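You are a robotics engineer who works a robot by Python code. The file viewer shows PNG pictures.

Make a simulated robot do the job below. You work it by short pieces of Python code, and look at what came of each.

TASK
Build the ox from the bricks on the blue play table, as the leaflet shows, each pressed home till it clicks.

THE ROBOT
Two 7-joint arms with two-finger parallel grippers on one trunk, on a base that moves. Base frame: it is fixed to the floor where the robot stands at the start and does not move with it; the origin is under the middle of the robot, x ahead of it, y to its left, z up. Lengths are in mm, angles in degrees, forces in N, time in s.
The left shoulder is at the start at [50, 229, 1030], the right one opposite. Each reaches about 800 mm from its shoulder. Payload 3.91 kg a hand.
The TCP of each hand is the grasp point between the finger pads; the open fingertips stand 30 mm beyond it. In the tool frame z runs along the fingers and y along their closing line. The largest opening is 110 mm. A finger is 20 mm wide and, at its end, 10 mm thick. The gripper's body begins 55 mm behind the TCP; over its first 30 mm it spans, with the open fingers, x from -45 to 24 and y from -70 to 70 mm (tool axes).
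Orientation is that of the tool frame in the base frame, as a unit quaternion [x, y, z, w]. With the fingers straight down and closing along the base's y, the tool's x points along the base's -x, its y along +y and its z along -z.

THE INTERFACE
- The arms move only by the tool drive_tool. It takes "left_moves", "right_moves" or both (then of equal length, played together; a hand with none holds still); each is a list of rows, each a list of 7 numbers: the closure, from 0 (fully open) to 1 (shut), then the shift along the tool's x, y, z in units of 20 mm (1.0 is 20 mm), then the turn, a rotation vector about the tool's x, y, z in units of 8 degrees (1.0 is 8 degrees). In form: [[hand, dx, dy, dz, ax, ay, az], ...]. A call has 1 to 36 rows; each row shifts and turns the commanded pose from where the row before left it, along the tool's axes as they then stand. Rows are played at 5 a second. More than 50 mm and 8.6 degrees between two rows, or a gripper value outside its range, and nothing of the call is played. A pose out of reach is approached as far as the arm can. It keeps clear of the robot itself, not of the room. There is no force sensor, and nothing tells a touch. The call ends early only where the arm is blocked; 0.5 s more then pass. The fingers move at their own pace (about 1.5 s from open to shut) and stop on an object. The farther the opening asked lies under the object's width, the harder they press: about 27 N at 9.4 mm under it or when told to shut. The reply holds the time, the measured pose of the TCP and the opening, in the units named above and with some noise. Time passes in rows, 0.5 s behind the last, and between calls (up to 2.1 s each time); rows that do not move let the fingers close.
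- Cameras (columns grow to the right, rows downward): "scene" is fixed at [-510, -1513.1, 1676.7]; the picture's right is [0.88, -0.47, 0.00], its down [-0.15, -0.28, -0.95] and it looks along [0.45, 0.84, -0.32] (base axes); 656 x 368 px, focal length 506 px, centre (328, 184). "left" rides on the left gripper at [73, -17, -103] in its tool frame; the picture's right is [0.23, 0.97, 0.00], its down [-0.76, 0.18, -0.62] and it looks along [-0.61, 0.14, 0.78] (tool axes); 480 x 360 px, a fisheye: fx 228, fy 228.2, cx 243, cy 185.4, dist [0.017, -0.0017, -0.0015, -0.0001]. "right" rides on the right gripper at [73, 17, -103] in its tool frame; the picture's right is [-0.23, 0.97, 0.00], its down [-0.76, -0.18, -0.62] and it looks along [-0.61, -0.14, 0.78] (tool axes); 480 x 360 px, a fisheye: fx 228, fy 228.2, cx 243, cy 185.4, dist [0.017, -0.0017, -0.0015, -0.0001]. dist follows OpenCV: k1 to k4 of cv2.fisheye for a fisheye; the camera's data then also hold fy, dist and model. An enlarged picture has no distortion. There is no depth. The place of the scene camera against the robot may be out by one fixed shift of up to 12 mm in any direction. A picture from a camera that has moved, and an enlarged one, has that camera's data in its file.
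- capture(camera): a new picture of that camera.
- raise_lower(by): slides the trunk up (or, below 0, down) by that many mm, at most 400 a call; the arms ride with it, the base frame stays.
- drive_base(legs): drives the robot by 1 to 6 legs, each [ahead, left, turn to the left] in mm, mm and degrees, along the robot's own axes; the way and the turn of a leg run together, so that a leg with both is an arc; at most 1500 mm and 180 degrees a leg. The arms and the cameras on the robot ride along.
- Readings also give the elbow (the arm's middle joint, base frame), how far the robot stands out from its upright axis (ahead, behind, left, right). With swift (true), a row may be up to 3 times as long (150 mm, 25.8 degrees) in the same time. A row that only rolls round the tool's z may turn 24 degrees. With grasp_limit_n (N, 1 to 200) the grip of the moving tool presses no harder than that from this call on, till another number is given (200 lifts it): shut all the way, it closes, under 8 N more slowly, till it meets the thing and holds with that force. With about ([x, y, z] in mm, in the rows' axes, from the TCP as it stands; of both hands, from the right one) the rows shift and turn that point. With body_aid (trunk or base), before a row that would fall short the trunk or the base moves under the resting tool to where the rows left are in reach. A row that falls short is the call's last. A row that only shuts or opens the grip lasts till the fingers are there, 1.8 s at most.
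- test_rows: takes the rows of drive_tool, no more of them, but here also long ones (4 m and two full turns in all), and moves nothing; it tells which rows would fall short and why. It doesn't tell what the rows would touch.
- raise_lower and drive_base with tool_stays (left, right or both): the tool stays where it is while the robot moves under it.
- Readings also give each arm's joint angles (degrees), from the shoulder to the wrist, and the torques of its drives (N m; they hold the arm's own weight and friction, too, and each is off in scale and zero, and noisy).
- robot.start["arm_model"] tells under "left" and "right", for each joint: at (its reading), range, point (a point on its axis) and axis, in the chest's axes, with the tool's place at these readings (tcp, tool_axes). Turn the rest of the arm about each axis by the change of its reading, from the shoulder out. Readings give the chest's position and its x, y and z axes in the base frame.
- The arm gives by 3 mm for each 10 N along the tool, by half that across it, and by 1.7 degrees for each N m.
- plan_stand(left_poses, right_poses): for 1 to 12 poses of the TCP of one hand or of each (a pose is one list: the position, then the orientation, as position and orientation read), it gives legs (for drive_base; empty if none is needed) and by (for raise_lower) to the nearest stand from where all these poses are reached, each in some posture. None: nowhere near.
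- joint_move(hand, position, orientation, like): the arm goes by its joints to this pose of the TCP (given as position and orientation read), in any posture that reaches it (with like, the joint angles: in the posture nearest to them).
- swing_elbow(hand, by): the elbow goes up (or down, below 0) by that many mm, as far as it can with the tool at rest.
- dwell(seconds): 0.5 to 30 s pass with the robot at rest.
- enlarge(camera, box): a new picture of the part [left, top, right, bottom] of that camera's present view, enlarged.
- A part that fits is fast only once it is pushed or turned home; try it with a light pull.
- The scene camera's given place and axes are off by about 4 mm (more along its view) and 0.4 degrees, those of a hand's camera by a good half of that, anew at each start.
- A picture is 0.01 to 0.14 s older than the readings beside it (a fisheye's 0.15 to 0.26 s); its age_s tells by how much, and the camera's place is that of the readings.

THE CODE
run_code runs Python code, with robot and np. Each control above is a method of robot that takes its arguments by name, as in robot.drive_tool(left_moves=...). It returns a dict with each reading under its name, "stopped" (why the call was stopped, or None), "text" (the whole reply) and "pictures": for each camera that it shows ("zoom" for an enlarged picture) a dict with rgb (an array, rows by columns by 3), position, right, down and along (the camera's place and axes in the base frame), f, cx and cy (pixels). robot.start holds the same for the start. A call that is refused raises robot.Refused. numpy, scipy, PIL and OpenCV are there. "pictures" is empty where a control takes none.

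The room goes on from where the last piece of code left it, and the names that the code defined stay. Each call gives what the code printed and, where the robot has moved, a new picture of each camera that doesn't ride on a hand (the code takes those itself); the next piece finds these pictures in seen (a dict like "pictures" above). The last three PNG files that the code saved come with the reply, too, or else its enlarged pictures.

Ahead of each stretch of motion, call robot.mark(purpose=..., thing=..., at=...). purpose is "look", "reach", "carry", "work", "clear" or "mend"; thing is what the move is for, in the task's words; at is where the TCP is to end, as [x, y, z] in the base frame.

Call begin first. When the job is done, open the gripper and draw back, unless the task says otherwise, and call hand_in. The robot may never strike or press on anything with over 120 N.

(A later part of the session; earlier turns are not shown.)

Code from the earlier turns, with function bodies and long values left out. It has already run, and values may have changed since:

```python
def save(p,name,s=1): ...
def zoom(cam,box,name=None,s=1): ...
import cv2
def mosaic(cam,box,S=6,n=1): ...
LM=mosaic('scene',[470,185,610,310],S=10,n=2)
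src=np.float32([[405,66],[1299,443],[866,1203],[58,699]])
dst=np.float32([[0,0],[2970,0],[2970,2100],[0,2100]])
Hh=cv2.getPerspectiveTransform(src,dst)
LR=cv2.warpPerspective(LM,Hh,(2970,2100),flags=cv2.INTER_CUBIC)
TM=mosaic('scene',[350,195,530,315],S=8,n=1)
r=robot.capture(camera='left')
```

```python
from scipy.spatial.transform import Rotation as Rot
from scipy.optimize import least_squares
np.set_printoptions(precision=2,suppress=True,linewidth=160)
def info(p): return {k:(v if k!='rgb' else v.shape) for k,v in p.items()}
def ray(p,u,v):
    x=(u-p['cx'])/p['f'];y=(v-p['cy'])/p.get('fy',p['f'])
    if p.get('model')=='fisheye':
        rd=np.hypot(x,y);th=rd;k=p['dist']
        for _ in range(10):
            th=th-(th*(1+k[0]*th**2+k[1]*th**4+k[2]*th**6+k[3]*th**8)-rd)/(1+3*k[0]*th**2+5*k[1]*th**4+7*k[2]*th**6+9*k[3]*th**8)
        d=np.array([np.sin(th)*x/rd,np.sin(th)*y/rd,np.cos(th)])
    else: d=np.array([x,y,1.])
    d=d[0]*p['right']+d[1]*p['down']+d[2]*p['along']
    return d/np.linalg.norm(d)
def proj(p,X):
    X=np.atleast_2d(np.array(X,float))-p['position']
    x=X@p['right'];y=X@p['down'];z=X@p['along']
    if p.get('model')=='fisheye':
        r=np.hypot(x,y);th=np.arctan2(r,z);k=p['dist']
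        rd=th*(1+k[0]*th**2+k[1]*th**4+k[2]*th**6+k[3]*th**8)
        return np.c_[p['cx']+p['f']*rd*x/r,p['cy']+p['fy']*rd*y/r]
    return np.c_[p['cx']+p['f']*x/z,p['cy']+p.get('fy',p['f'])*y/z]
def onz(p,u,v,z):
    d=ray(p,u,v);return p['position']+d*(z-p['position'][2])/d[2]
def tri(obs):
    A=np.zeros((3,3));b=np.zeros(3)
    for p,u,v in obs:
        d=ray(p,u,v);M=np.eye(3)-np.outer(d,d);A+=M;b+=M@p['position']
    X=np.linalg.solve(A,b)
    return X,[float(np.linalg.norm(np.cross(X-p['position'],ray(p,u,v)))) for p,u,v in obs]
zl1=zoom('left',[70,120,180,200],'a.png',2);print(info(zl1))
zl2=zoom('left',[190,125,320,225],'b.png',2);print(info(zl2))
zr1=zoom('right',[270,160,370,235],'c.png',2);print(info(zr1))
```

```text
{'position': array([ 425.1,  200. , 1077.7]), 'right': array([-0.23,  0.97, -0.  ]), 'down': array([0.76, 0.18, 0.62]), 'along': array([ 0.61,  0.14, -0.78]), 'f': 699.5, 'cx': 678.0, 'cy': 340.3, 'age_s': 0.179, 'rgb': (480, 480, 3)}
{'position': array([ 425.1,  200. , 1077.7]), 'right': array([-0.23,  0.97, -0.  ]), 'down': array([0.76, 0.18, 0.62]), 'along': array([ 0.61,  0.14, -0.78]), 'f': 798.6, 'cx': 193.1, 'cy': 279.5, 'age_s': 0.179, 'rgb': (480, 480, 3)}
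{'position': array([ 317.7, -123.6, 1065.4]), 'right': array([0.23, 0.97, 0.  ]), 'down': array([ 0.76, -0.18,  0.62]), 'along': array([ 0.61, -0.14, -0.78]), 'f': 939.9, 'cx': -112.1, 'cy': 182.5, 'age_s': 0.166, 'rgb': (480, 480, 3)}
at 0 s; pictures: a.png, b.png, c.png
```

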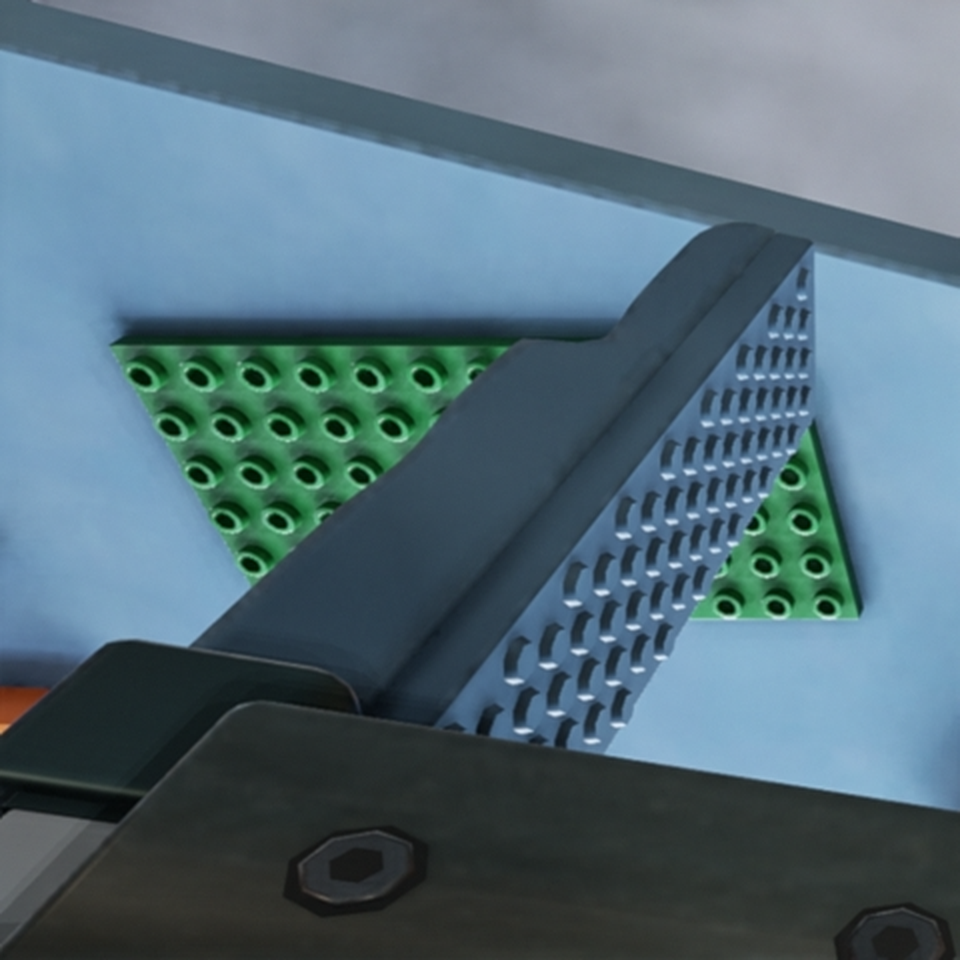

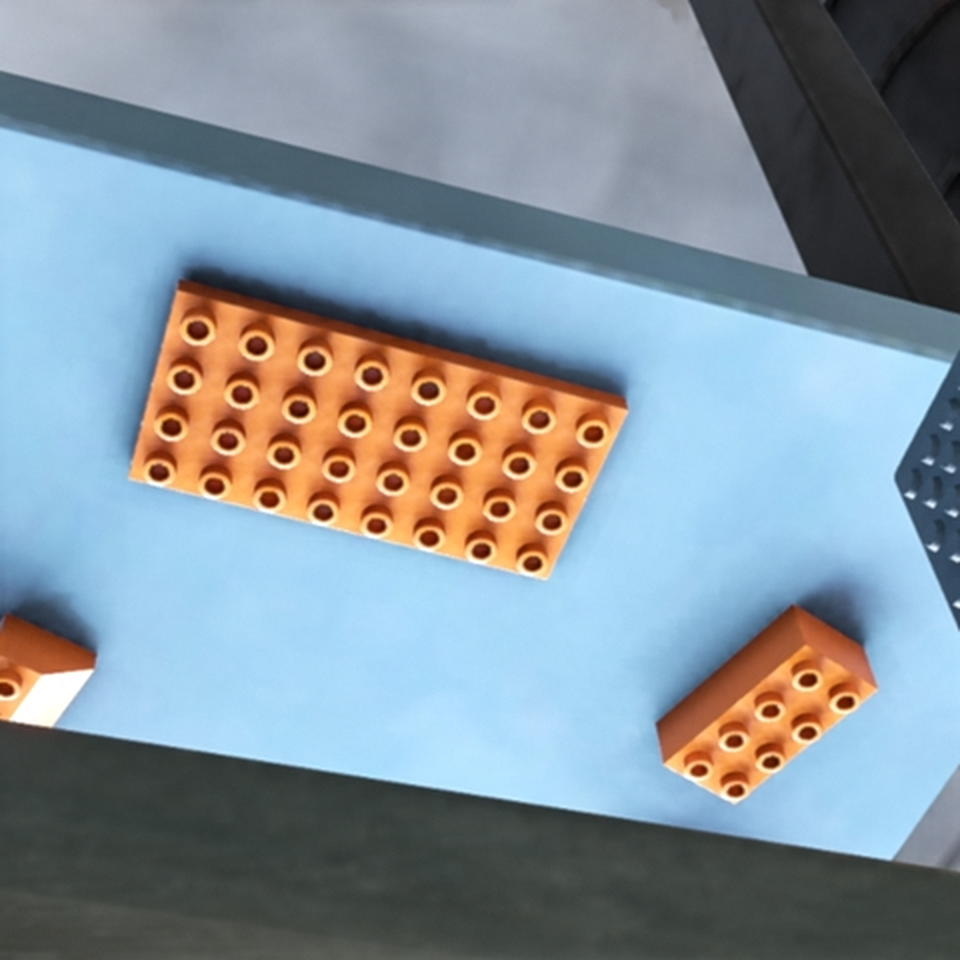

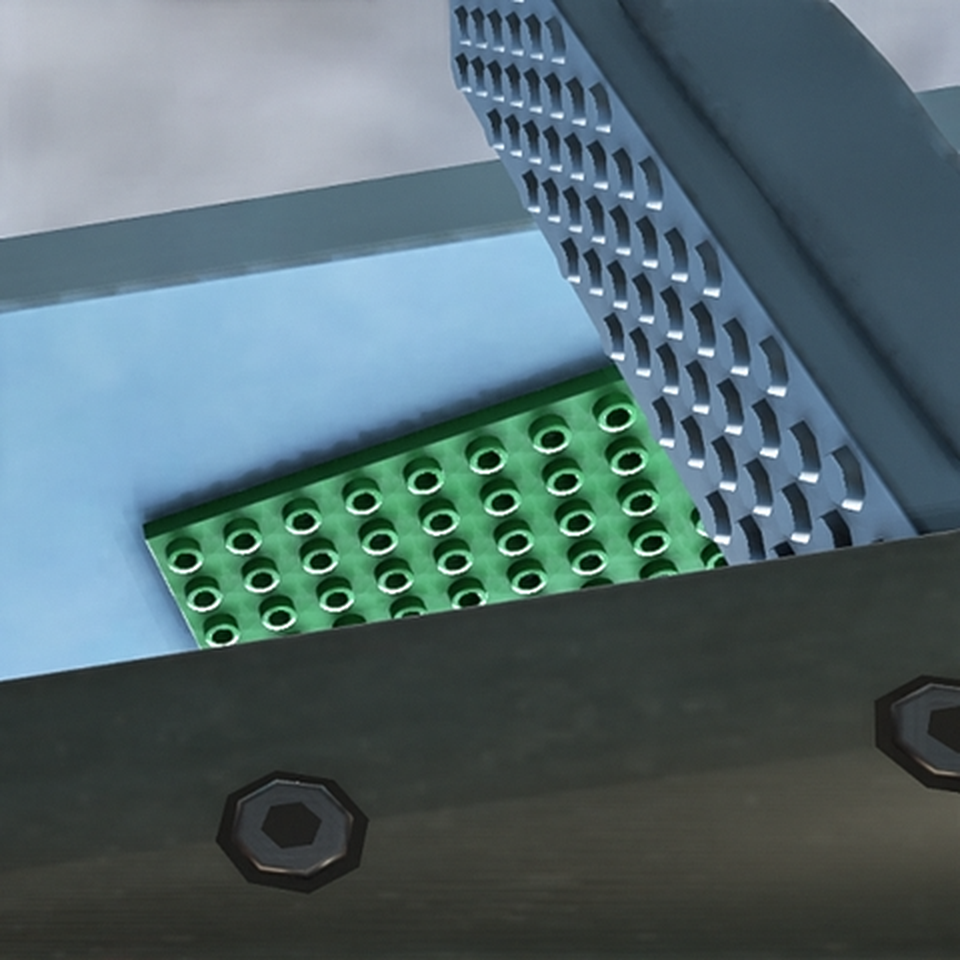

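```python
SC=robot.start['pictures']['scene'];print(info(SC))
def tm(u,v): return (SC,350+u/8,195+v/8)
for obs in ([(zl1,141/2,377/2),(zr1,184/2,560/2),tm(588,562)],[(zl1,424/2,377/2),(zr1,487/2,460/2),tm(463,499)],[(zl1,200/2,475/2),(zr1,222/2,635/2),tm(629,543)]):
    print(tri(obs[:2]),tri(obs))
X=tri([(zl1,141/2,377/2),(zr1,184/2,560/2)])[0]
z=X[2]
a=onz(zl2,197/2,329/2,z);b=onz(zl2,593/2,433/2,z);c=onz(zl2,159/2,471/2,z);d=onz(zl2,532/2,562/2,z)
print(a,b,c,d,np.linalg.norm(a-b)/7,np.linalg.norm(a-c)/3)
a=onz(zl1,141/2,377/2,z);b=onz(zl1,828/2,607/2,z);print(a,b,np.linalg.norm(a-b)/np.hypot(11,5))
```

```text
{'position': array([ -510. , -1513.1,  1676.7]), 'right': array([ 0.88, -0.47,  0.  ]), 'down': array([-0.15, -0.28, -0.95]), 'along': array([ 0.45,  0.84, -0.32]), 'f': 505.5, 'cx': 328.0, 'cy': 184.0, 'age_s': 0.041, 'rgb': (368, 656, 3)}
(array([680.59, -96.55, 711.03]), [0.4708843810027353, 0.4708843810029088]) (array([675.09, -92.83, 721.98]), [3.6976089817240334, 6.119524453155435, 6.487946459467051])
(array([663.32, -18.72, 710.07]), [0.011689388921778138, 0.011689388921589163]) (array([655.68, -15.54, 725.13]), [4.983643713718319, 8.172443722062104, 8.069550851904207])
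(array([711.94, -89.15, 710.69]), [0.5120841812382252, 0.5120841812383127]) (array([706.29, -85.74, 721.36]), [3.613443674166501, 6.135124525180635, 6.867935618143011])
[645.91 200.37 711.03] [653.61 312.04 711.03] [693.75 197.11 711.03] [701.33 308.57 711.03] 15.99060174715367 15.984835993461855
[681.14 -96.93 711.03] [719.27  94.21 711.03] 16.130828418185335
at 0 s; pictures: none, as the robot has not moved
```

```python
pts={'g1':((588,562),[680.6,-96.55,711.0]),'g2':((463,499),[663.3,-18.7,711]),'g3':((688,513),None)}
for k,(uv,X) in pts.items():
    print(k,onz(*tm(*uv),711),X)
# orange 2x4 at far left
print(onz(zl2,698/2,768/2,723.5),onz(zl2,806/2,679/2,723.5),onz(zl2,845/2,700/2,723.5),onz(zl2,735/2,789/2,723.5))
print(proj(SC,[[680.6,-96.55,711.0],[663.3,-18.7,711]]),tm(588,562)[1:],tm(463,499)[1:])
SC2=dict(SC)
d=np.array([680.6,-96.55,711.0])-onz(*tm(588,562),711)
print(d)
SC2['position']=SC['position']+d
br={'tile':(530,131,706.4),'blkA':(683,113,723),'blue':(831,191,723),'blkB':(571,231,723),'eyeA':(765,247,710),'eyeB':(1053,266,710),'orA':(689,298,723),'or22':(917,308,723),'hornA':(712,392,723),'blkC':(957,403,723),'orB':(931,533,723),'hornB':(806,569,723),'wslope':(748,650,723),'orC':(1099,666,723),'blkD':(1318,825,723),'slope':(505,306,723),'orD':(165,177,723)}
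for k,(u,v,z) in br.items(): print(k,onz(SC2,350+u/8,195+v/8,z))
for n,(u,v) in {'far corner':(725,48),'edge':(890,955),'leaf':(1008,487)}.items(): print(n,onz(SC2,350+u/8,195+v/8,700.5))
for n,(u,v) in {'c1':(75,158),'c2':(805,733),'leafR':(925,490)}.items():
    pass
zz=zoom('scene',[330,180,656,368]);zz['position']=SC2['position']
for n,(u,v) in {'c1':(75,158),'c2':(805,733),'leafR':(925,490),'c3':(468,83),'leafback':(1012,466)}.items(): print(n,onz(zz,u/2,v/2,700.5))
zoom('right',[380,140,480,280],'a.png',2)
zoom('left',[0,110,100,220],'b.png',2)
```

```text
g1 [698.8  -66.61 711.  ] [680.6, -96.55, 711.0]
g2 [685.05  20.43 711.  ] [663.3, -18.7, 711]
g3 [778.93 -47.64 711.  ] None
[760.25 379.75 723.5 ] [716.53 398.19 723.5 ] [721.98 413.15 723.5 ] [766.64 394.63 723.5 ]
[[424.57 269.35]
 [409.31 262.31]] (423.5, 265.25) (407.875, 257.375)
[-18.2  -29.94   0.  ]
tile [1027.8   405.11  706.4 ]
blkA [1108.05  350.75  723.  ]
blue [1103.22  203.97  723.  ]
blkB [922.53 228.84 723.  ]
eyeA [1030.37  178.27  710.  ]
eyeB [1163.19   75.2   710.  ]
orA [921.12 117.69 723.  ]
or22 [1027.73   45.05  723.  ]
hornA [850.26  12.15 723.  ]
blkC [959.12 -61.52 723.  ]
orB [ 839.61 -171.42  723.  ]
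hornB [ 757.21 -171.68  723.  ]
wslope [ 676.98 -222.62  723.  ]
orC [ 814.62 -313.42  723.  ]
blkD [ 795.71 -465.09  723.  ]
slope [820.27 158.51 723.  ]
orD [753.13 415.82 723.  ]
far corner [1252.09  479.    700.5 ]
edge [ 582.73 -428.86  700.5 ]
leaf [ 945.24 -117.98  700.5 ]
c1 [624.79 497.82 700.5 ]
c2 [ 561.28 -728.66  700.5 ]
leafR [ 922.96 -543.9   700.5 ]
c3 [1248.67  476.98  700.5 ]
leafback [1028.65 -553.91  700.5 ]
at 0 s; pictures: a.png, b.png
```

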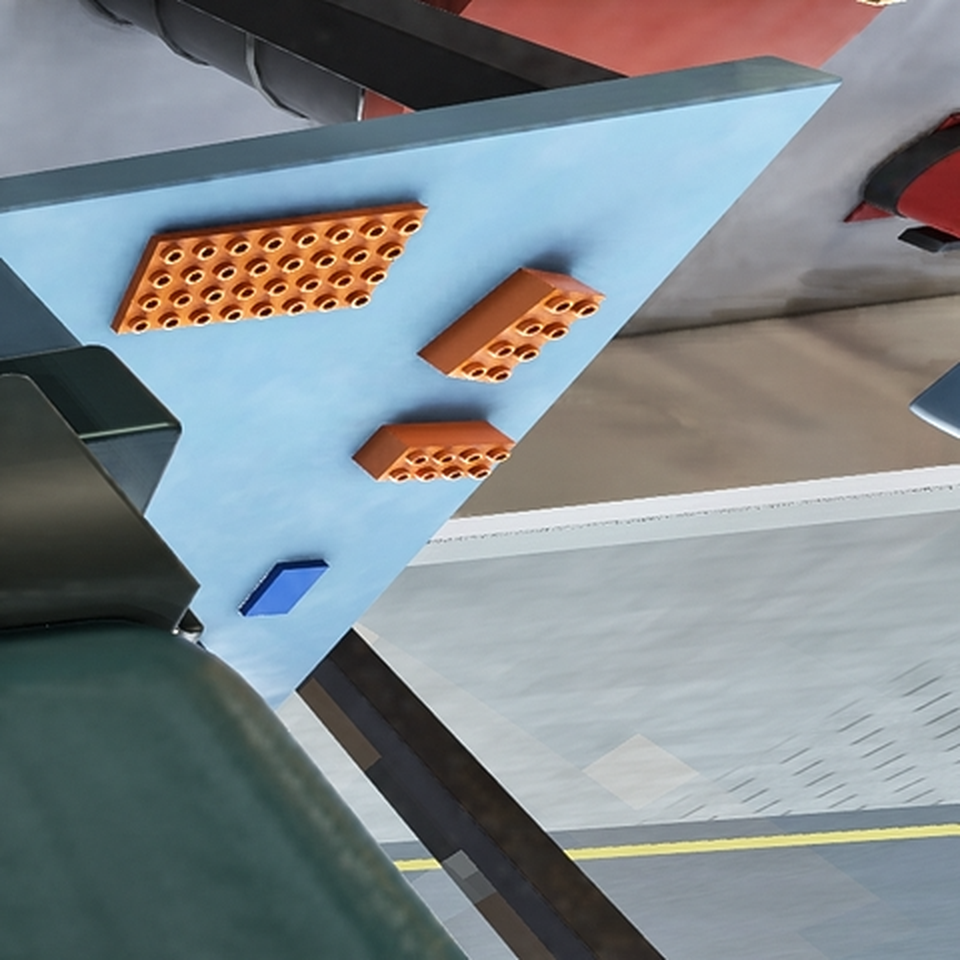

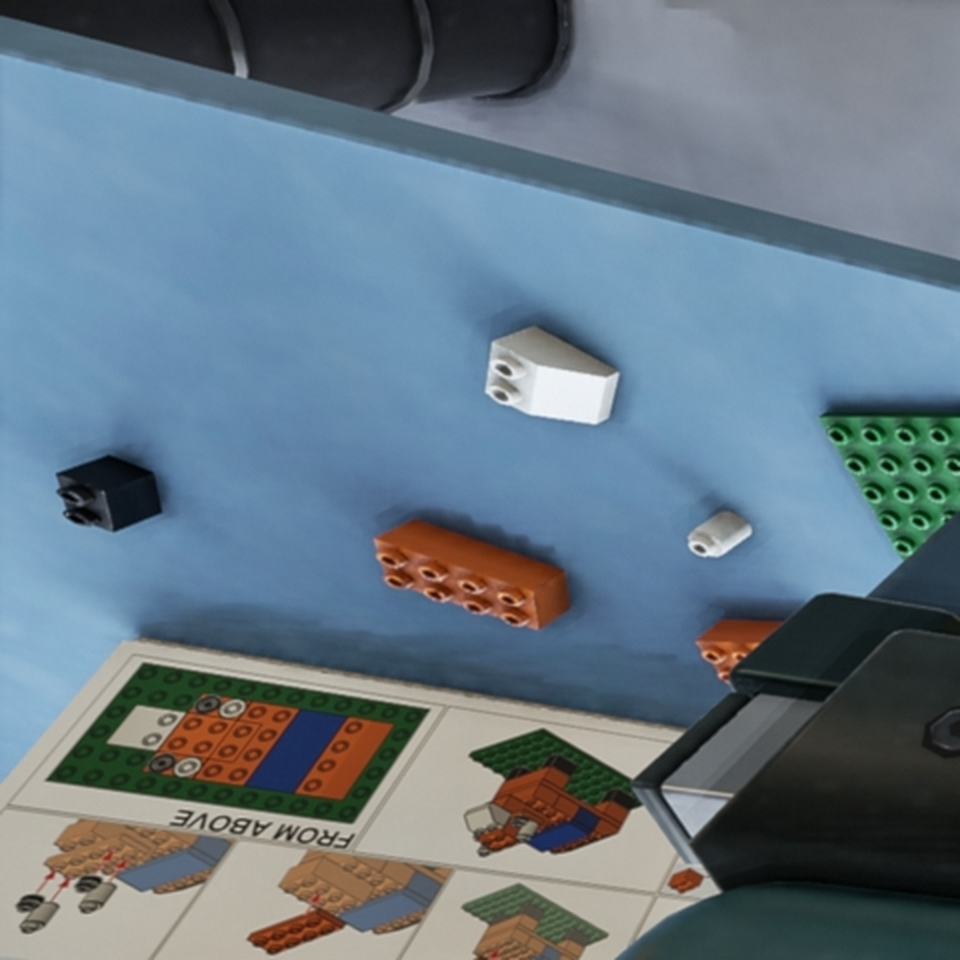

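```python
zb=zoom('scene',[120,170,460,368],'a.png',2)
zoom('right',[0,0,480,230],'b.png',2)
zoom('left',[300,0,480,250],'c.png',2)
print(robot.plan_stand(left_poses=[[1150,75,735,0,1,0,0],[1100,350,735,0,1,0,0],[700,0,740,0,1,0,0],[700,0,880,0,1,0,0]],right_poses=[[795,-465,735,0,1,0,0],[700,0,740,0,1,0,0],[700,0,880,0,1,0,0]])['text'])
```

```text
legs: None
by: None
at 0 s; pictures: scene, a.png, b.png, c.png
```

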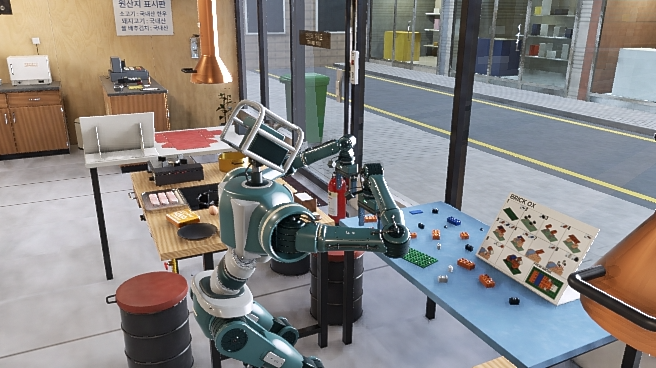

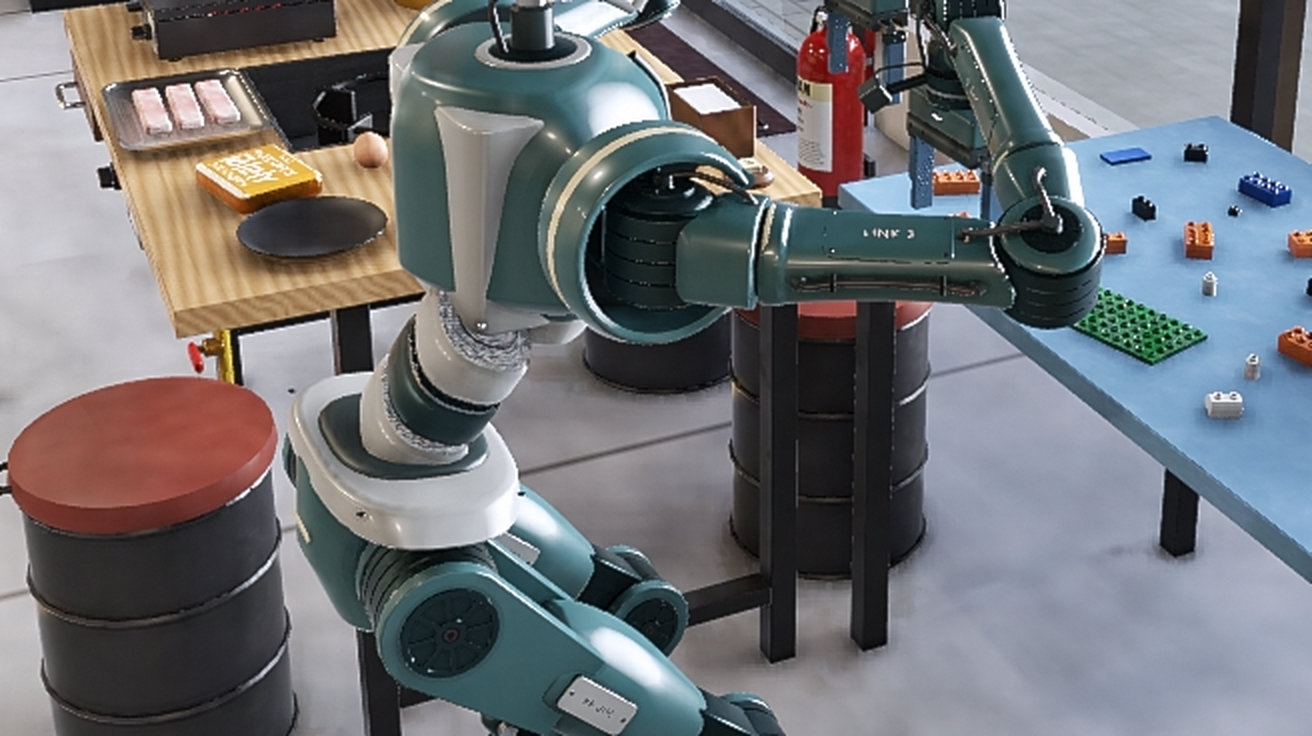

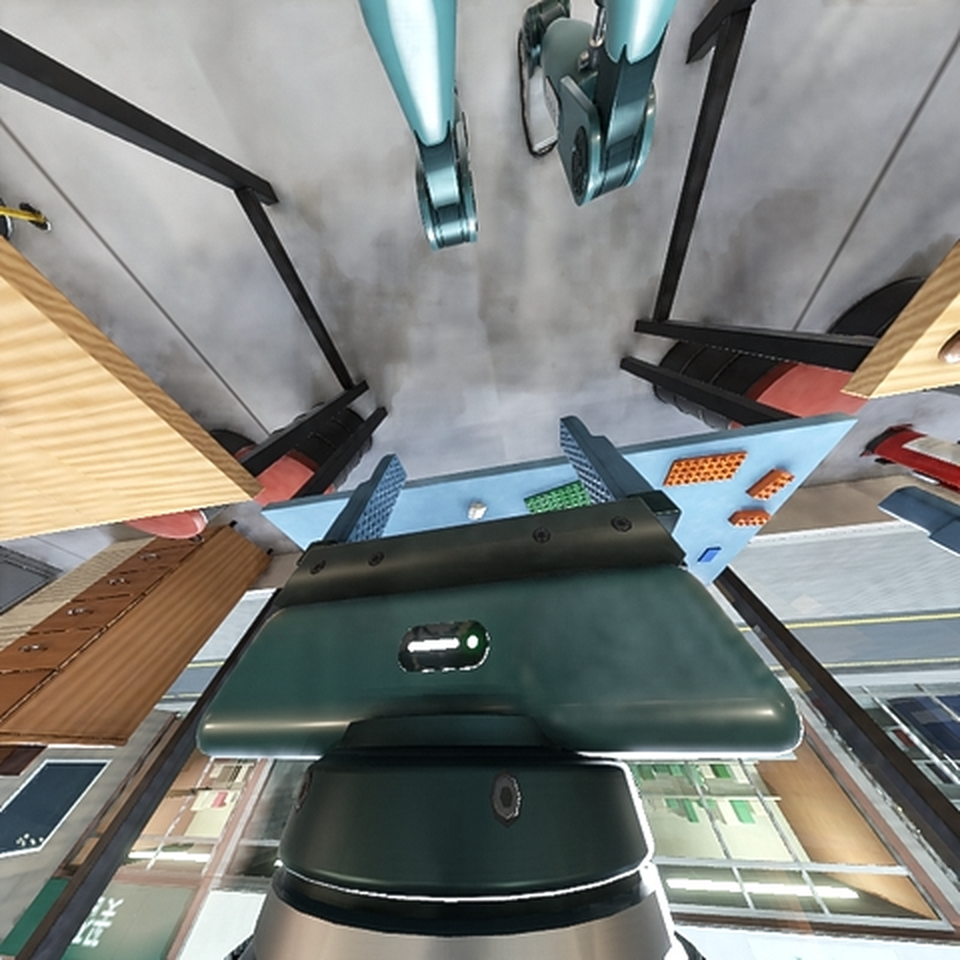

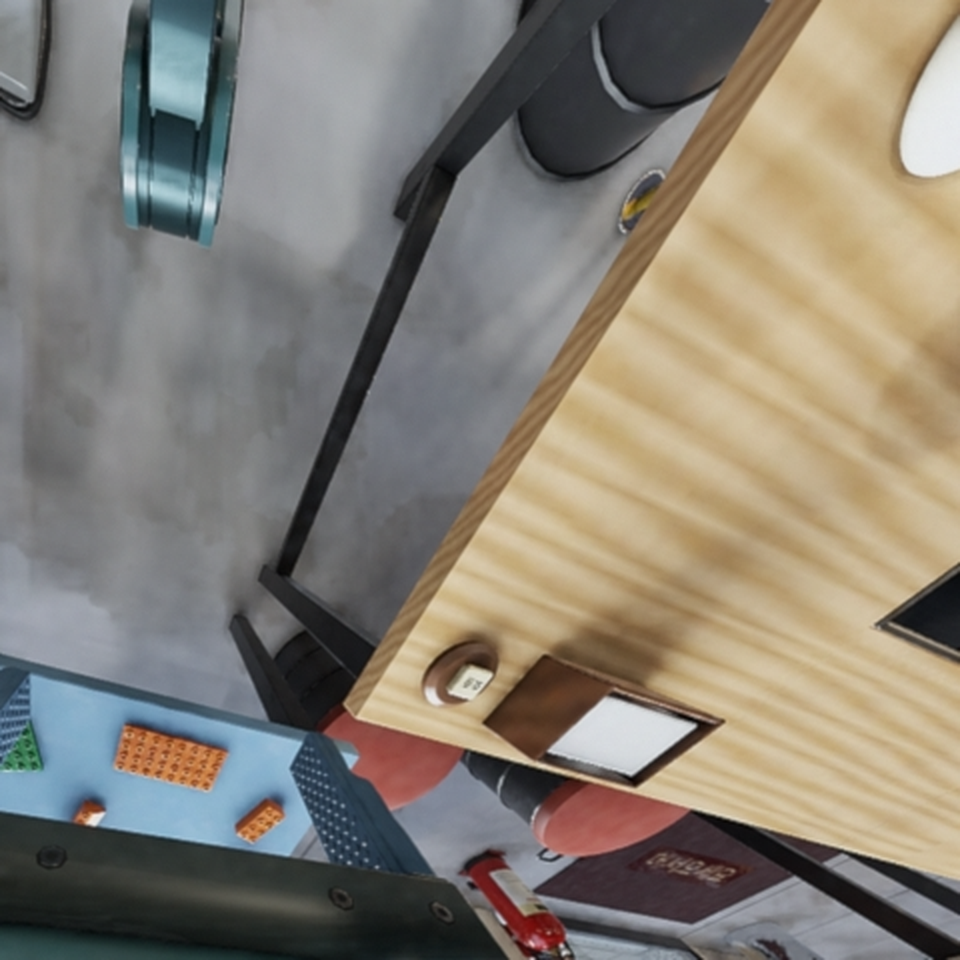

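```python
def ony(p,u,v,y):
    d=ray(p,u,v);return p['position']+d*(y-p['position'][1])/d[1]
for n,(u,v,y) in {'pelvis fr':(520,490,-60),'pelvis back':(290,420,60),'waist front':(530,365,-30),'chest bottom':(585,330,0),'kneeL':(688,620,110),'kneeR':(785,730,-110),'thighL top':(560,510,110),'thighR':(640,625,-110),'neck':(535,50,0),'chest top':(665,100,0),'hipR':(450,635,-190)}.items(): print(n,ony(zb,u/2,v/2,y))
print('edge',onz(zl2,0,128/2,700.5),onz(zl2,940/2,358/2,700.5),onz(zl1,0,48/2,700.5),onz(zr1,0,312/2,700.5))
AM=robot.start['arm_model']
def fk(h,q):
    m=AM[h];R=np.eye(3);t=np.zeros(3);el=None;pts=[]
    for i in range(7):
        a=np.array(m['axis'][i]);a=a/np.linalg.norm(a);p=np.array(m['point'][i])
        pts.append(R@p+t)
        Ri=Rot.from_rotvec(a*np.radians(q[i]-m['at'][i])).as_matrix()
        t=t+R@(p-Ri@p);R=R@Ri
    return R@np.array(m['tcp'])+t,R@np.array(m['tool_axes']).T,pts
for h in ('left','right'):
    q=np.array(AM[h]['at']);
    best=0
    for e in np.arange(2,40,2.):
        q[3]=e;P=fk(h,q)[2];print(h,e,np.linalg.norm(P[5]-P[1]).round(1),end=';')
    print()
zoom('scene',[200,150,360,300],'a.png',2)
```

```text
pelvis fr [-26.13 -60.   746.82]
pelvis back [-202.69   60.    806.33]
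waist front [ -0.17 -30.   854.61]
chest bottom [ 66.38   0.   861.04]
kneeL [215.83 110.   419.8 ]
kneeR [ 221.89 -110.    425.09]
thighL top [ 72.66 110.   601.99]
thighR [  67.82 -110.    601.13]
neck [  29.59    0.   1146.77]
chest top [ 154.68    0.   1078.02]
hipR [-137.41 -190.    710.18]
edge [606.63 143.75 700.5 ] [614.78 400.41 700.5 ] [ 596.84 -113.02  700.5 ] [ 596.37 -131.15  700.5 ]
left 2.0 610.6;left 4.0 611.0;left 6.0 611.3;left 8.0 611.3;left 10.0 611.2;left 12.0 610.8;left 14.0 610.3;left 16.0 609.6;left 18.0 608.8;left 20.0 607.7;left 22.0 606.4;left 24.0 605.0;left 26.0 603.4;left 28.0 601.6;left 30.0 599.6;left 32.0 597.4;left 34.0 595.0;left 36.0 592.5;left 38.0 589.8;
right 2.0 610.6;right 4.0 611.0;right 6.0 611.3;right 8.0 611.3;right 10.0 611.2;right 12.0 610.9;right 14.0 610.3;right 16.0 609.6;right 18.0 608.8;right 20.0 607.7;right 22.0 606.4;right 24.0 605.0;right 26.0 603.4;right 28.0 601.6;right 30.0 599.6;right 32.0 597.4;right 34.0 595.1;right 36.0 592.5;right 38.0 589.8;
at 0 s; pictures: a.png
```

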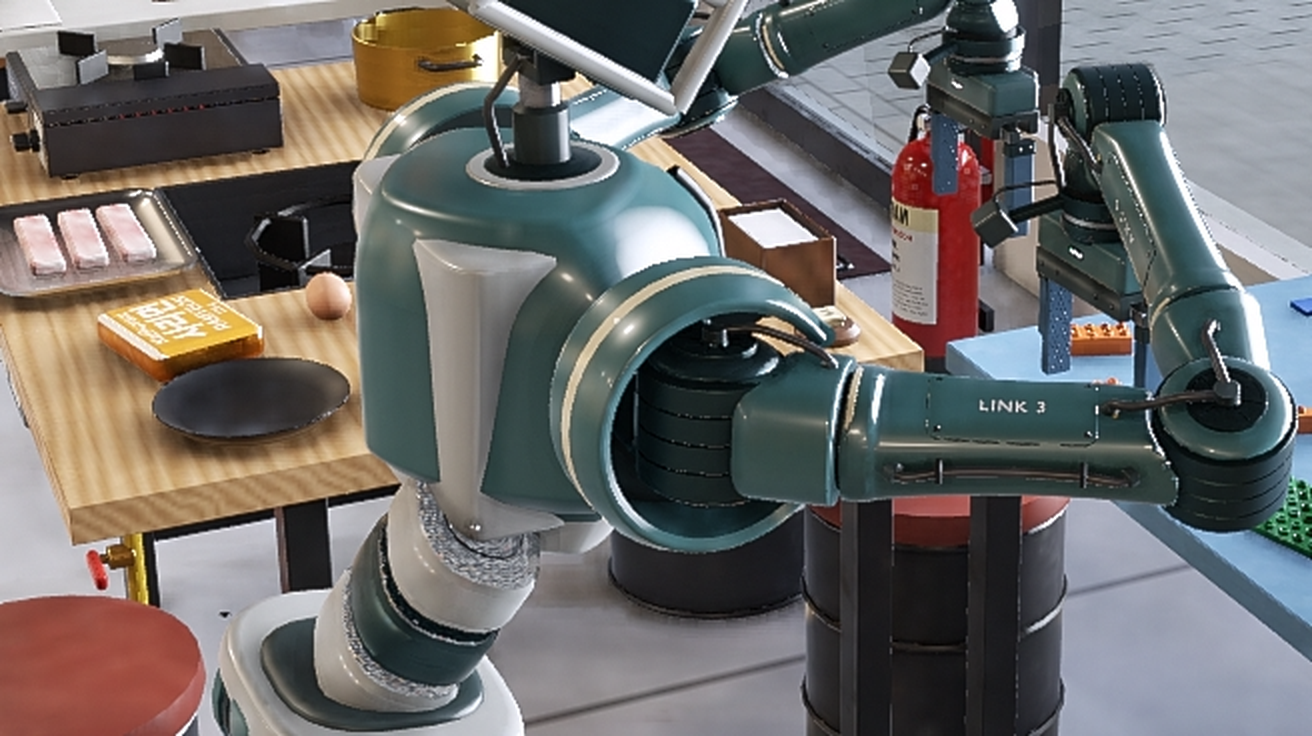

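```python
zr2=zoom('right',[380,140,480,280]);zl3=zoom('left',[0,110,100,220])
ZT=700.5;ZS=ZT+19.2+4;ZP=ZT+6.4+4
cor=[((588,562),np.array([680.6,-96.55,711.0])),((463,499),np.array([663.3,-18.7,711])),((629,543),np.array([711.9,-89.15,711])),
 ((806,569),onz(zl3,700/2,545/2,ZS)),((730,649),onz(zl3,505/2,367/2,ZS)),((765,650),onz(zl3,503/2,393/2,ZS)),
 ((1301,824),onz(zl3,72/2,495/2,ZS)),((1106,691),onz(zl3,389/2,558/2,ZS)),((1060,640),onz(zl3,512/2,598/2,ZS)),
 ((586,134),onz(zr2,290/2,613/2,ZT+6.4)),((475,131),onz(zr2,327/2,567/2,ZT+6.4)),((725,48),onz(zr2,278/2,710/2,ZT))]
for uv,X in cor: print(X,onz(*tm(*uv),X[2])-X)
def mk(x):
    p=dict(SC);R=Rot.from_rotvec(np.radians(x[3:])).as_matrix();p['position']=SC['position']+x[:3]
    for k in('right','down','along'):p[k]=R@SC[k]
    return p
def res(x):
    p=mk(x);r=[(proj(p,X)[0]-np.array(tm(*uv)[1:]))/(0.4 if i<3 else 0.8) for i,(uv,X) in enumerate(cor[:9])]
    return np.r_[np.ravel(r),x[:3]/8,x[3:]/0.3]
s=least_squares(res,np.zeros(6));print(s.x,s.fun);SC2=mk(s.x)
for uv,X in cor: print(X,onz(SC2,*tm(*uv)[1:],X[2])-X)
POS={}
for k,(u,v,z) in br.items(): POS[k]=onz(SC2,350+u/8,195+v/8,z+0.5);print(k,POS[k])
print(onz(zr2,440/2,467/2,ZS))
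```

```text
[680.6  -96.55 711.  ] [18.2  29.94  0.  ]
[663.3 -18.7 711. ] [21.75 39.13  0.  ]
[711.9  -89.15 711.  ] [18.51 29.25  0.  ]
[ 754.56 -172.58  723.7 ] [19.91 29.83  0.  ]
[ 669.36 -218.54  723.7 ] [17.95 29.73  0.  ]
[ 683.43 -225.92  723.7 ] [18.09 28.44  0.  ]
[ 791.66 -458.66  723.7 ] [15.27 26.86  0.  ]
[ 800.04 -331.61  723.7 ] [17.22 27.97  0.  ]
[ 815.41 -283.84  723.7 ] [18.44 27.17  0.  ]
[1042.38  396.05  706.9 ] [31.67 16.67  0.  ]
[980.71 398.33 706.9 ] [32.89 52.52  0.  ]
[1231.08  458.28  700.5 ] [39.22 50.66  0.  ]
[-1.33 -6.66 -2.67 -0.36  0.06  0.01] [-0.52 -0.59  0.63  1.61 -0.77 -0.84 -0.26 -0.05  0.03  0.06 -0.21 -0.1   1.15  0.19  0.56  0.01 -0.02 -0.2  -0.17 -0.83 -0.33 -1.21  0.19  0.03]
[680.6  -96.55 711.  ] [-0.41 -1.93 -0.  ]
[663.3 -18.7 711. ] [2.65 5.26 0.  ]
[711.9  -89.15 711.  ] [-0.62 -2.81  0.  ]
[ 754.56 -172.58  723.7 ] [ 0.62 -0.6   0.  ]
[ 669.36 -218.54  723.7 ] [0.27 0.4  0.  ]
[ 683.43 -225.92  723.7 ] [ 0.28 -0.72  0.  ]
[ 791.66 -458.66  723.7 ] [-1.97  2.22  0.  ]
[ 800.04 -331.61  723.7 ] [-1.28  0.87  0.  ]
[ 815.41 -283.84  723.7 ] [-0.7 -0.9  0. ]
[1042.38  396.05  706.9 ] [  2.64 -28.04   0.  ]
[980.71 398.33 706.9 ] [4.59 6.8  0.  ]
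[1231.08  458.28  700.5 ] [5.66 2.93 0.  ]
tile [1016.48  388.77  706.9 ]
blkA [1095.32  335.41  723.5 ]
blue [1092.15  192.84  723.5 ]
blkB [914.45 217.31 723.5 ]
eyeA [1021.19  168.25  710.5 ]
eyeB [1152.8   67.7  710.5]
orA [914.12 109.17 723.5 ]
or22 [1019.64   38.26  723.5 ]
hornA [845.42   6.46 723.5 ]
blkC [953.22 -65.56 723.5 ]
orB [ 836.61 -172.74  723.5 ]
hornB [ 755.44 -172.89  723.5 ]
wslope [ 676.81 -222.61  723.5 ]
orC [ 813.25 -311.64  723.5 ]
blkD [ 795.93 -460.29  723.5 ]
slope [814.63 149.07 723.5 ]
orD [746.47 399.18 723.5 ]
[847.49 397.59 723.7 ]
at 0 s; pictures: 040_zoom.png, 041_zoom.png
```

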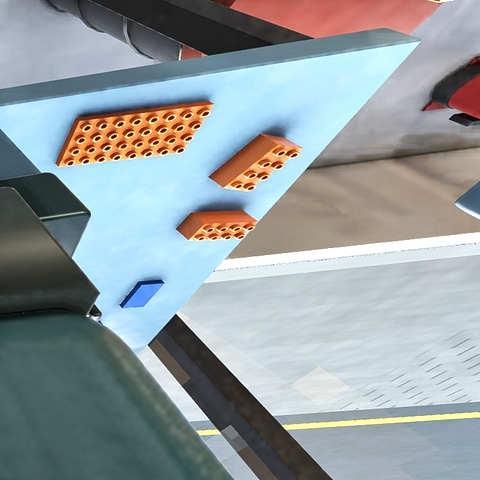

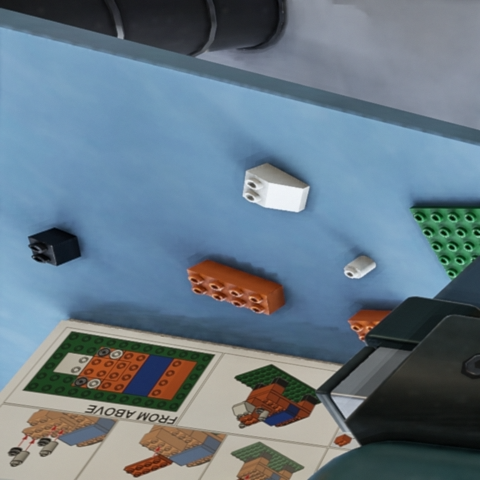

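```python
R0=Rot.from_quat([0,1,0,0])
def Rpsi(psi): return Rot.from_euler('z',psi,degrees=True)*R0
def pose(x,y,z,psi): return [float(x),float(y),float(z)]+[float(a) for a in Rpsi(psi).as_quat()]
def ps(**k):
    r=robot.plan_stand(**k);return r.get('legs'),r.get('by')
plateL=[pose(686,62,745,12),pose(686,62,870,-77),pose(710,-40,870,12),pose(710,-40,800,-77),pose(680,-40,745,12)]
plateR=[pose(686,62,745,12),pose(710,-40,870,12),pose(710,-60,800,-77),pose(680,-40,745,12),pose(796,-460,735,-20),pose(677,-222,735,-100)]
print(ps(left_poses=plateL,right_poses=plateR))
nearL=[pose(1016,389,735,-90),pose(1020,38,735,0),pose(1021,168,735,0),pose(674,255,735,-90)]
print(ps(left_poses=plateL+nearL,right_poses=plateR))
print(ps(left_poses=plateL+nearL+[pose(1092,193,735,0)],right_poses=plateR))
print(ps(left_poses=plateL+nearL[:3]+[pose(1092,193,735,0),pose(1095,335,735,-40)],right_poses=plateR))
print(ps(left_poses=plateL+[pose(1153,68,735,0)]))
print(ps(left_poses=[pose(1153,68,735,0)]))
print(ps(left_poses=[pose(1095,335,735,-40)]))
```

```text
([[375.0, 0.0, 0.0]], 0.0)
(None, None)
(None, None)
(None, None)
(None, None)
([[375.0, 0.0, 0.0], [0.0, 0.0, -60.0]], -100.0)
([[375.0, 150.0, 0.0], [0.0, 0.0, -60.0]], -100.0)
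at 0 s; pictures: scene
```

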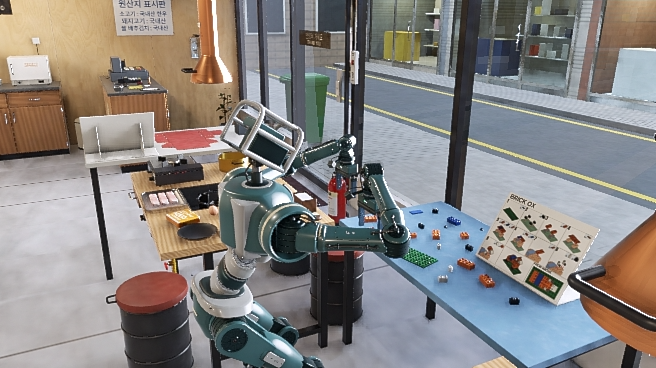

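```python
ST=robot.start
def rows_between(p0,R0_,p1,R1,c,n=1):
    rows=[];rv=(R0_.inv()*R1).as_rotvec()
    for k in range(n):
        Rk=R0_*Rot.from_rotvec(rv*k/n)
        rows.append([c]+list(Rk.inv().apply((np.array(p1)-p0)/n)/20)+list(np.degrees(rv)/n/8))
    return rows
def tstand(h,stand,pts,dz=0):
    bx,by,hd=stand;Ri=Rot.from_euler('z',-hd,degrees=True)
    p=np.array(ST[h+'_position']);R=Rot.from_quat(ST[h+'_orientation']);rows=[]
    for (x,y,z,psi) in pts:
        q=Ri.apply([x-bx,y-by,z-dz]);R1=Rpsi(psi-hd)
        rows+=rows_between(p,R,q,R1,0.5);p,R=q,R1
    r=robot.test_rows(**{h+'_moves':[[float(a) for a in r] for r in rows]})
    return r
r=tstand('left',(380,0,0),[(686,62,850,12),(686,62,745,12)]);print(r)
r=tstand('left',(380,0,0),[(1016,389,800,-45),(1016,389,735,-45)]);print(r['text'])
r=tstand('left',(450,0,0),[(686,62,850,12),(686,62,745,12)]);print(r['text'])
```

```text
{'stopped': None, 'text': 'every row is in reach', 'every row is in reach': '', 'pictures': {}}
left hand would fall short: row 2 (row 2: the arm is stretched; short by 22.0 mm and 0.0 degrees; the last pose is in reach with the trunk moved by -50.0 mm; with body_aid the robot looks for a place from which the rows are in reach)
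every row is in reach
at 0 s; pictures: scene
```

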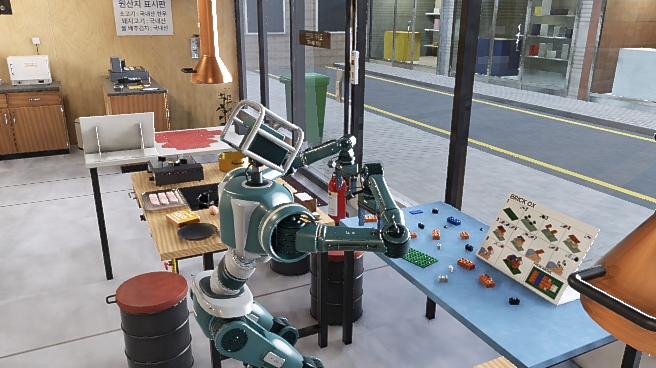

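```python
import time
tests={'L tail12':('left',[(686,62,850,12),(686,62,745,12)]),
'L tail-77':('left',[(686,62,870,-77),(686,62,790,-77)]),
'L head12':('left',[(700,-30,880,12),(682,-36,745,12)]),
'L head-77':('left',[(706,-30,880,-77),(682,-36,800,-77)]),
'L p48':('left',[(674,255,820,-94),(674,255,732,-94)]),
'L tile':('left',[(1016,389,800,-45),(1016,389,732,-45)]),
'L or22':('left',[(1020,38,800,-30),(1020,38,735,-30)]),
'L blue':('left',[(1092,193,800,0),(1092,193,735,0)]),
'L blkA':('left',[(1095,335,800,-40),(1095,335,735,-40)]),
'L eyeB':('left',[(1153,68,800,-20),(1153,68,732,-20)]),
'R tail':('right',[(686,62,850,12),(663,57,745,12)]),
'R head':('right',[(700,-30,880,12),(682,-36,745,12)]),
'R head-77':('right',[(700,-60,880,-77),(712,-62,800,-77)]),
'R blkC':('right',[(953,-66,820,-30),(953,-66,735,-30)]),
'R wsl':('right',[(677,-222,820,-120),(677,-222,735,-120)]),
}
t0=time.time()
for stand,dz in (((430,0,0),0),((450,0,-10),0),((470,0,-15),0),((440,0,-25),0)):
    print(stand,dz)
    for k,(h,pts) in tests.items():
        t=tstand(h,stand,pts,dz)['text']
        if 'every row' not in t: print('  ',k,t[27:170])
print(time.time()-t0)
```

```text
(430, 0, 0) 0
   L p48  row 1, 2 (row 1: joint 4 at its end (1 is at the shoulder); short by 37.0 mm and 12.0 degrees; the last pose is in reach with the trunk moved 
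   L blue  row 1, 2 (row 1: the arm is stretched; short by 4.0 mm and 0.0 degrees; no clear posture reaches the last pose from here; it does with the bas
   L blkA  row 1, 2 (row 1: the arm is stretched; short by 19.0 mm and 3.0 degrees; no clear posture reaches the last pose from here; it does with the ba
   L eyeB  row 1, 2 (row 1: the arm is stretched; short by 103.0 mm and 7.0 degrees; no clear posture reaches the last pose from here; it does with the b
   R wsl : row 1, 2 (row 1: joint 4 at its end (1 is at the shoulder); short by 43.0 mm and 23.0 degrees; the last pose is in reach with the trunk moved
(450, 0, -10) 0
   L tail12  row 1, 2 (row 1: joint 4 at its end (1 is at the shoulder); short by 24.0 mm and 2.0 degrees; another posture of the arm reaches the last pose
   L tail-77  row 1, 2 (row 1: joint 4 at its end (1 is at the shoulder); short by 20.0 mm and 4.0 degrees; the last pose is in reach with the trunk moved b
   L p48  row 1, 2 (row 1: joint 4 at its end (1 is at the shoulder); short by 109.0 mm and 25.0 degrees; the last pose is in reach with the trunk moved
   L eyeB  row 1, 2 (row 1: the arm is stretched; short by 28.0 mm and 1.0 degrees; no clear posture reaches the last pose from here; it does with the ba
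   R tail : row 1, 2 (row 1: the arm would meet the robot's body; short by 36.0 mm and 2.0 degrees; no clear posture reaches the last pose from here; it 
   R wsl : row 1 (row 1: joint 4 at its end (1 is at the shoulder); short by 11.0 mm and 6.0 degrees; another posture of the arm reaches the last pose; 
(470, 0, -15) 0
   L tail12  row 1, 2 (row 1: joint 4 at its end (1 is at the shoulder); short by 68.0 mm and 5.0 degrees; the last pose is in reach with the trunk moved b
   L tail-77  row 1, 2 (row 1: joint 4 at its end (1 is at the shoulder); short by 64.0 mm and 12.0 degrees; the last pose is in reach with the trunk moved 
   L p48  row 1, 2 (row 1: joint 4 at its end (1 is at the shoulder); short by 155.0 mm and 30.0 degrees; the last pose is in reach with the trunk moved
   R tail : row 1, 2 (row 1: the arm would meet the robot's body; short by 81.0 mm and 7.0 degrees; no clear posture reaches the last pose from here; it 
   R head : row 1, 2 (row 1: the arm would meet the robot's body; short by 14.0 mm and 2.0 degrees; the last pose is in reach with the trunk moved by 50.
   R wsl : row 1 (row 1: joint 4 at its end (1 is at the shoulder); short by 11.0 mm and 5.0 degrees; another posture of the arm reaches the last pose; 
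(440, 0, -25) 0
   L tail12  row 1, 2 (row 1: joint 4 at its end (1 is at the shoulder); short by 76.0 mm and 8.0 degrees; the last pose is in reach with the trunk moved b
   L tail-77  row 1, 2 (row 1: joint 4 at its end (1 is at the shoulder); short by 71.0 mm and 11.0 degrees; the last pose is in reach with the trunk moved 
   L p48  row 1, 2 (row 1: joint 4 at its end (1 is at the shoulder); short by 180.0 mm and 28.0 degrees; the last pose is in reach with the trunk moved
   R tail : row 1, 2 (row 1: the arm would meet the robot's body; short by 80.0 mm and 8.0 degrees; no clear posture reaches the last pose from here; it 
   R blkC : row 1, 2 (row 1: the arm would meet the other arm; short by 53.0 mm and 1.0 degrees; no clear posture reaches the last pose from here; it doe
20.520594835281372
at 0 s; pictures: scene
```

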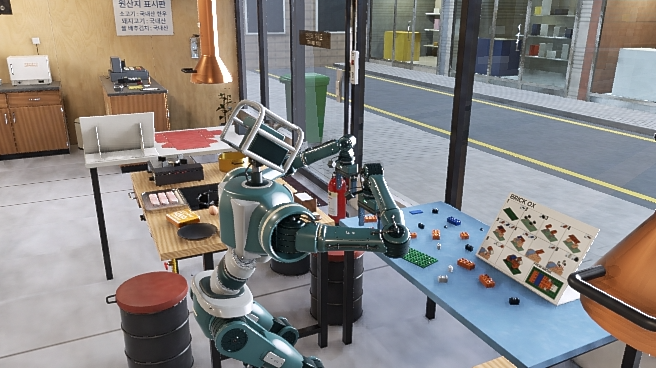

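```python
def draw(p,segs,s=2,col=(255,0,0),im=None):
    if im is None: im=cv2.resize(p['rgb'],None,fx=s,fy=s,interpolation=cv2.INTER_CUBIC)
    for a,b in segs:
        P=proj(p,np.linspace(a,b,12))*s-0.5
        cv2.polylines(im,[np.round(P*16).astype(np.int32)],False,col,1,cv2.LINE_AA,4)
    return im
def boxsegs(lo,hi):
    S=[]
    for ax in range(3):
        o=[a for a in range(3) if a!=ax]
        for u in (0,1):
            for v in (0,1):
                a=np.zeros(3);a[o[0]]=(lo,hi)[u][o[0]];a[o[1]]=(lo,hi)[v][o[1]];b=a.copy();a[ax]=lo[ax];b[ax]=hi[ax];S.append((a,b))
    return S
def totool(p,st,h):
    R=Rot.from_quat(st[h+'_orientation']);q=dict(p);q['position']=R.inv().apply(p['position']-np.array(st[h+'_position']))
    for k in('right','down','along'):q[k]=R.inv().apply(p[k])
    return q
FZ={}
for h,boxes in (('left',([100,105,190,195],[300,140,390,230])),('right',([100,150,190,240],[300,115,390,205]))):
    ims=[];FZ[h]=[]
    for b in boxes:
        p=totool(zoom(h,b),ST,h);FZ[h].append(p)
        ims.append(draw(p,boxsegs([-10,55,-30],[10,65,30])+boxsegs([-10,-65,-30],[10,-55,30]),s=1.6))
    np.set_printoptions(precision=4);print(info(p));np.set_printoptions(precision=2)
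    save(np.hstack(ims),h+'.png')
```

```text
{'position': array([  73.3087,  -15.2   , -104.2536]), 'right': array([0.2279, 0.9737, 0.0008]), 'down': array([-0.7598,  0.1783, -0.6252]), 'along': array([-0.609 ,  0.1419,  0.7805]), 'f': 956.7, 'cx': -244.2, 'cy': 242.0, 'age_s': 0.179, 'rgb': (480, 480, 3)}
{'position': array([  74.3   ,   16.8059, -101.4336]), 'right': array([-0.2267,  0.9739, -0.0001]), 'down': array([-0.7626, -0.1775, -0.622 ]), 'along': array([-0.6059, -0.1409,  0.783 ]), 'f': 926.5, 'cx': -237.0, 'cy': 365.3, 'age_s': 0.166, 'rgb': (480, 480, 3)}
at 0 s; pictures: left.png, right.png
```

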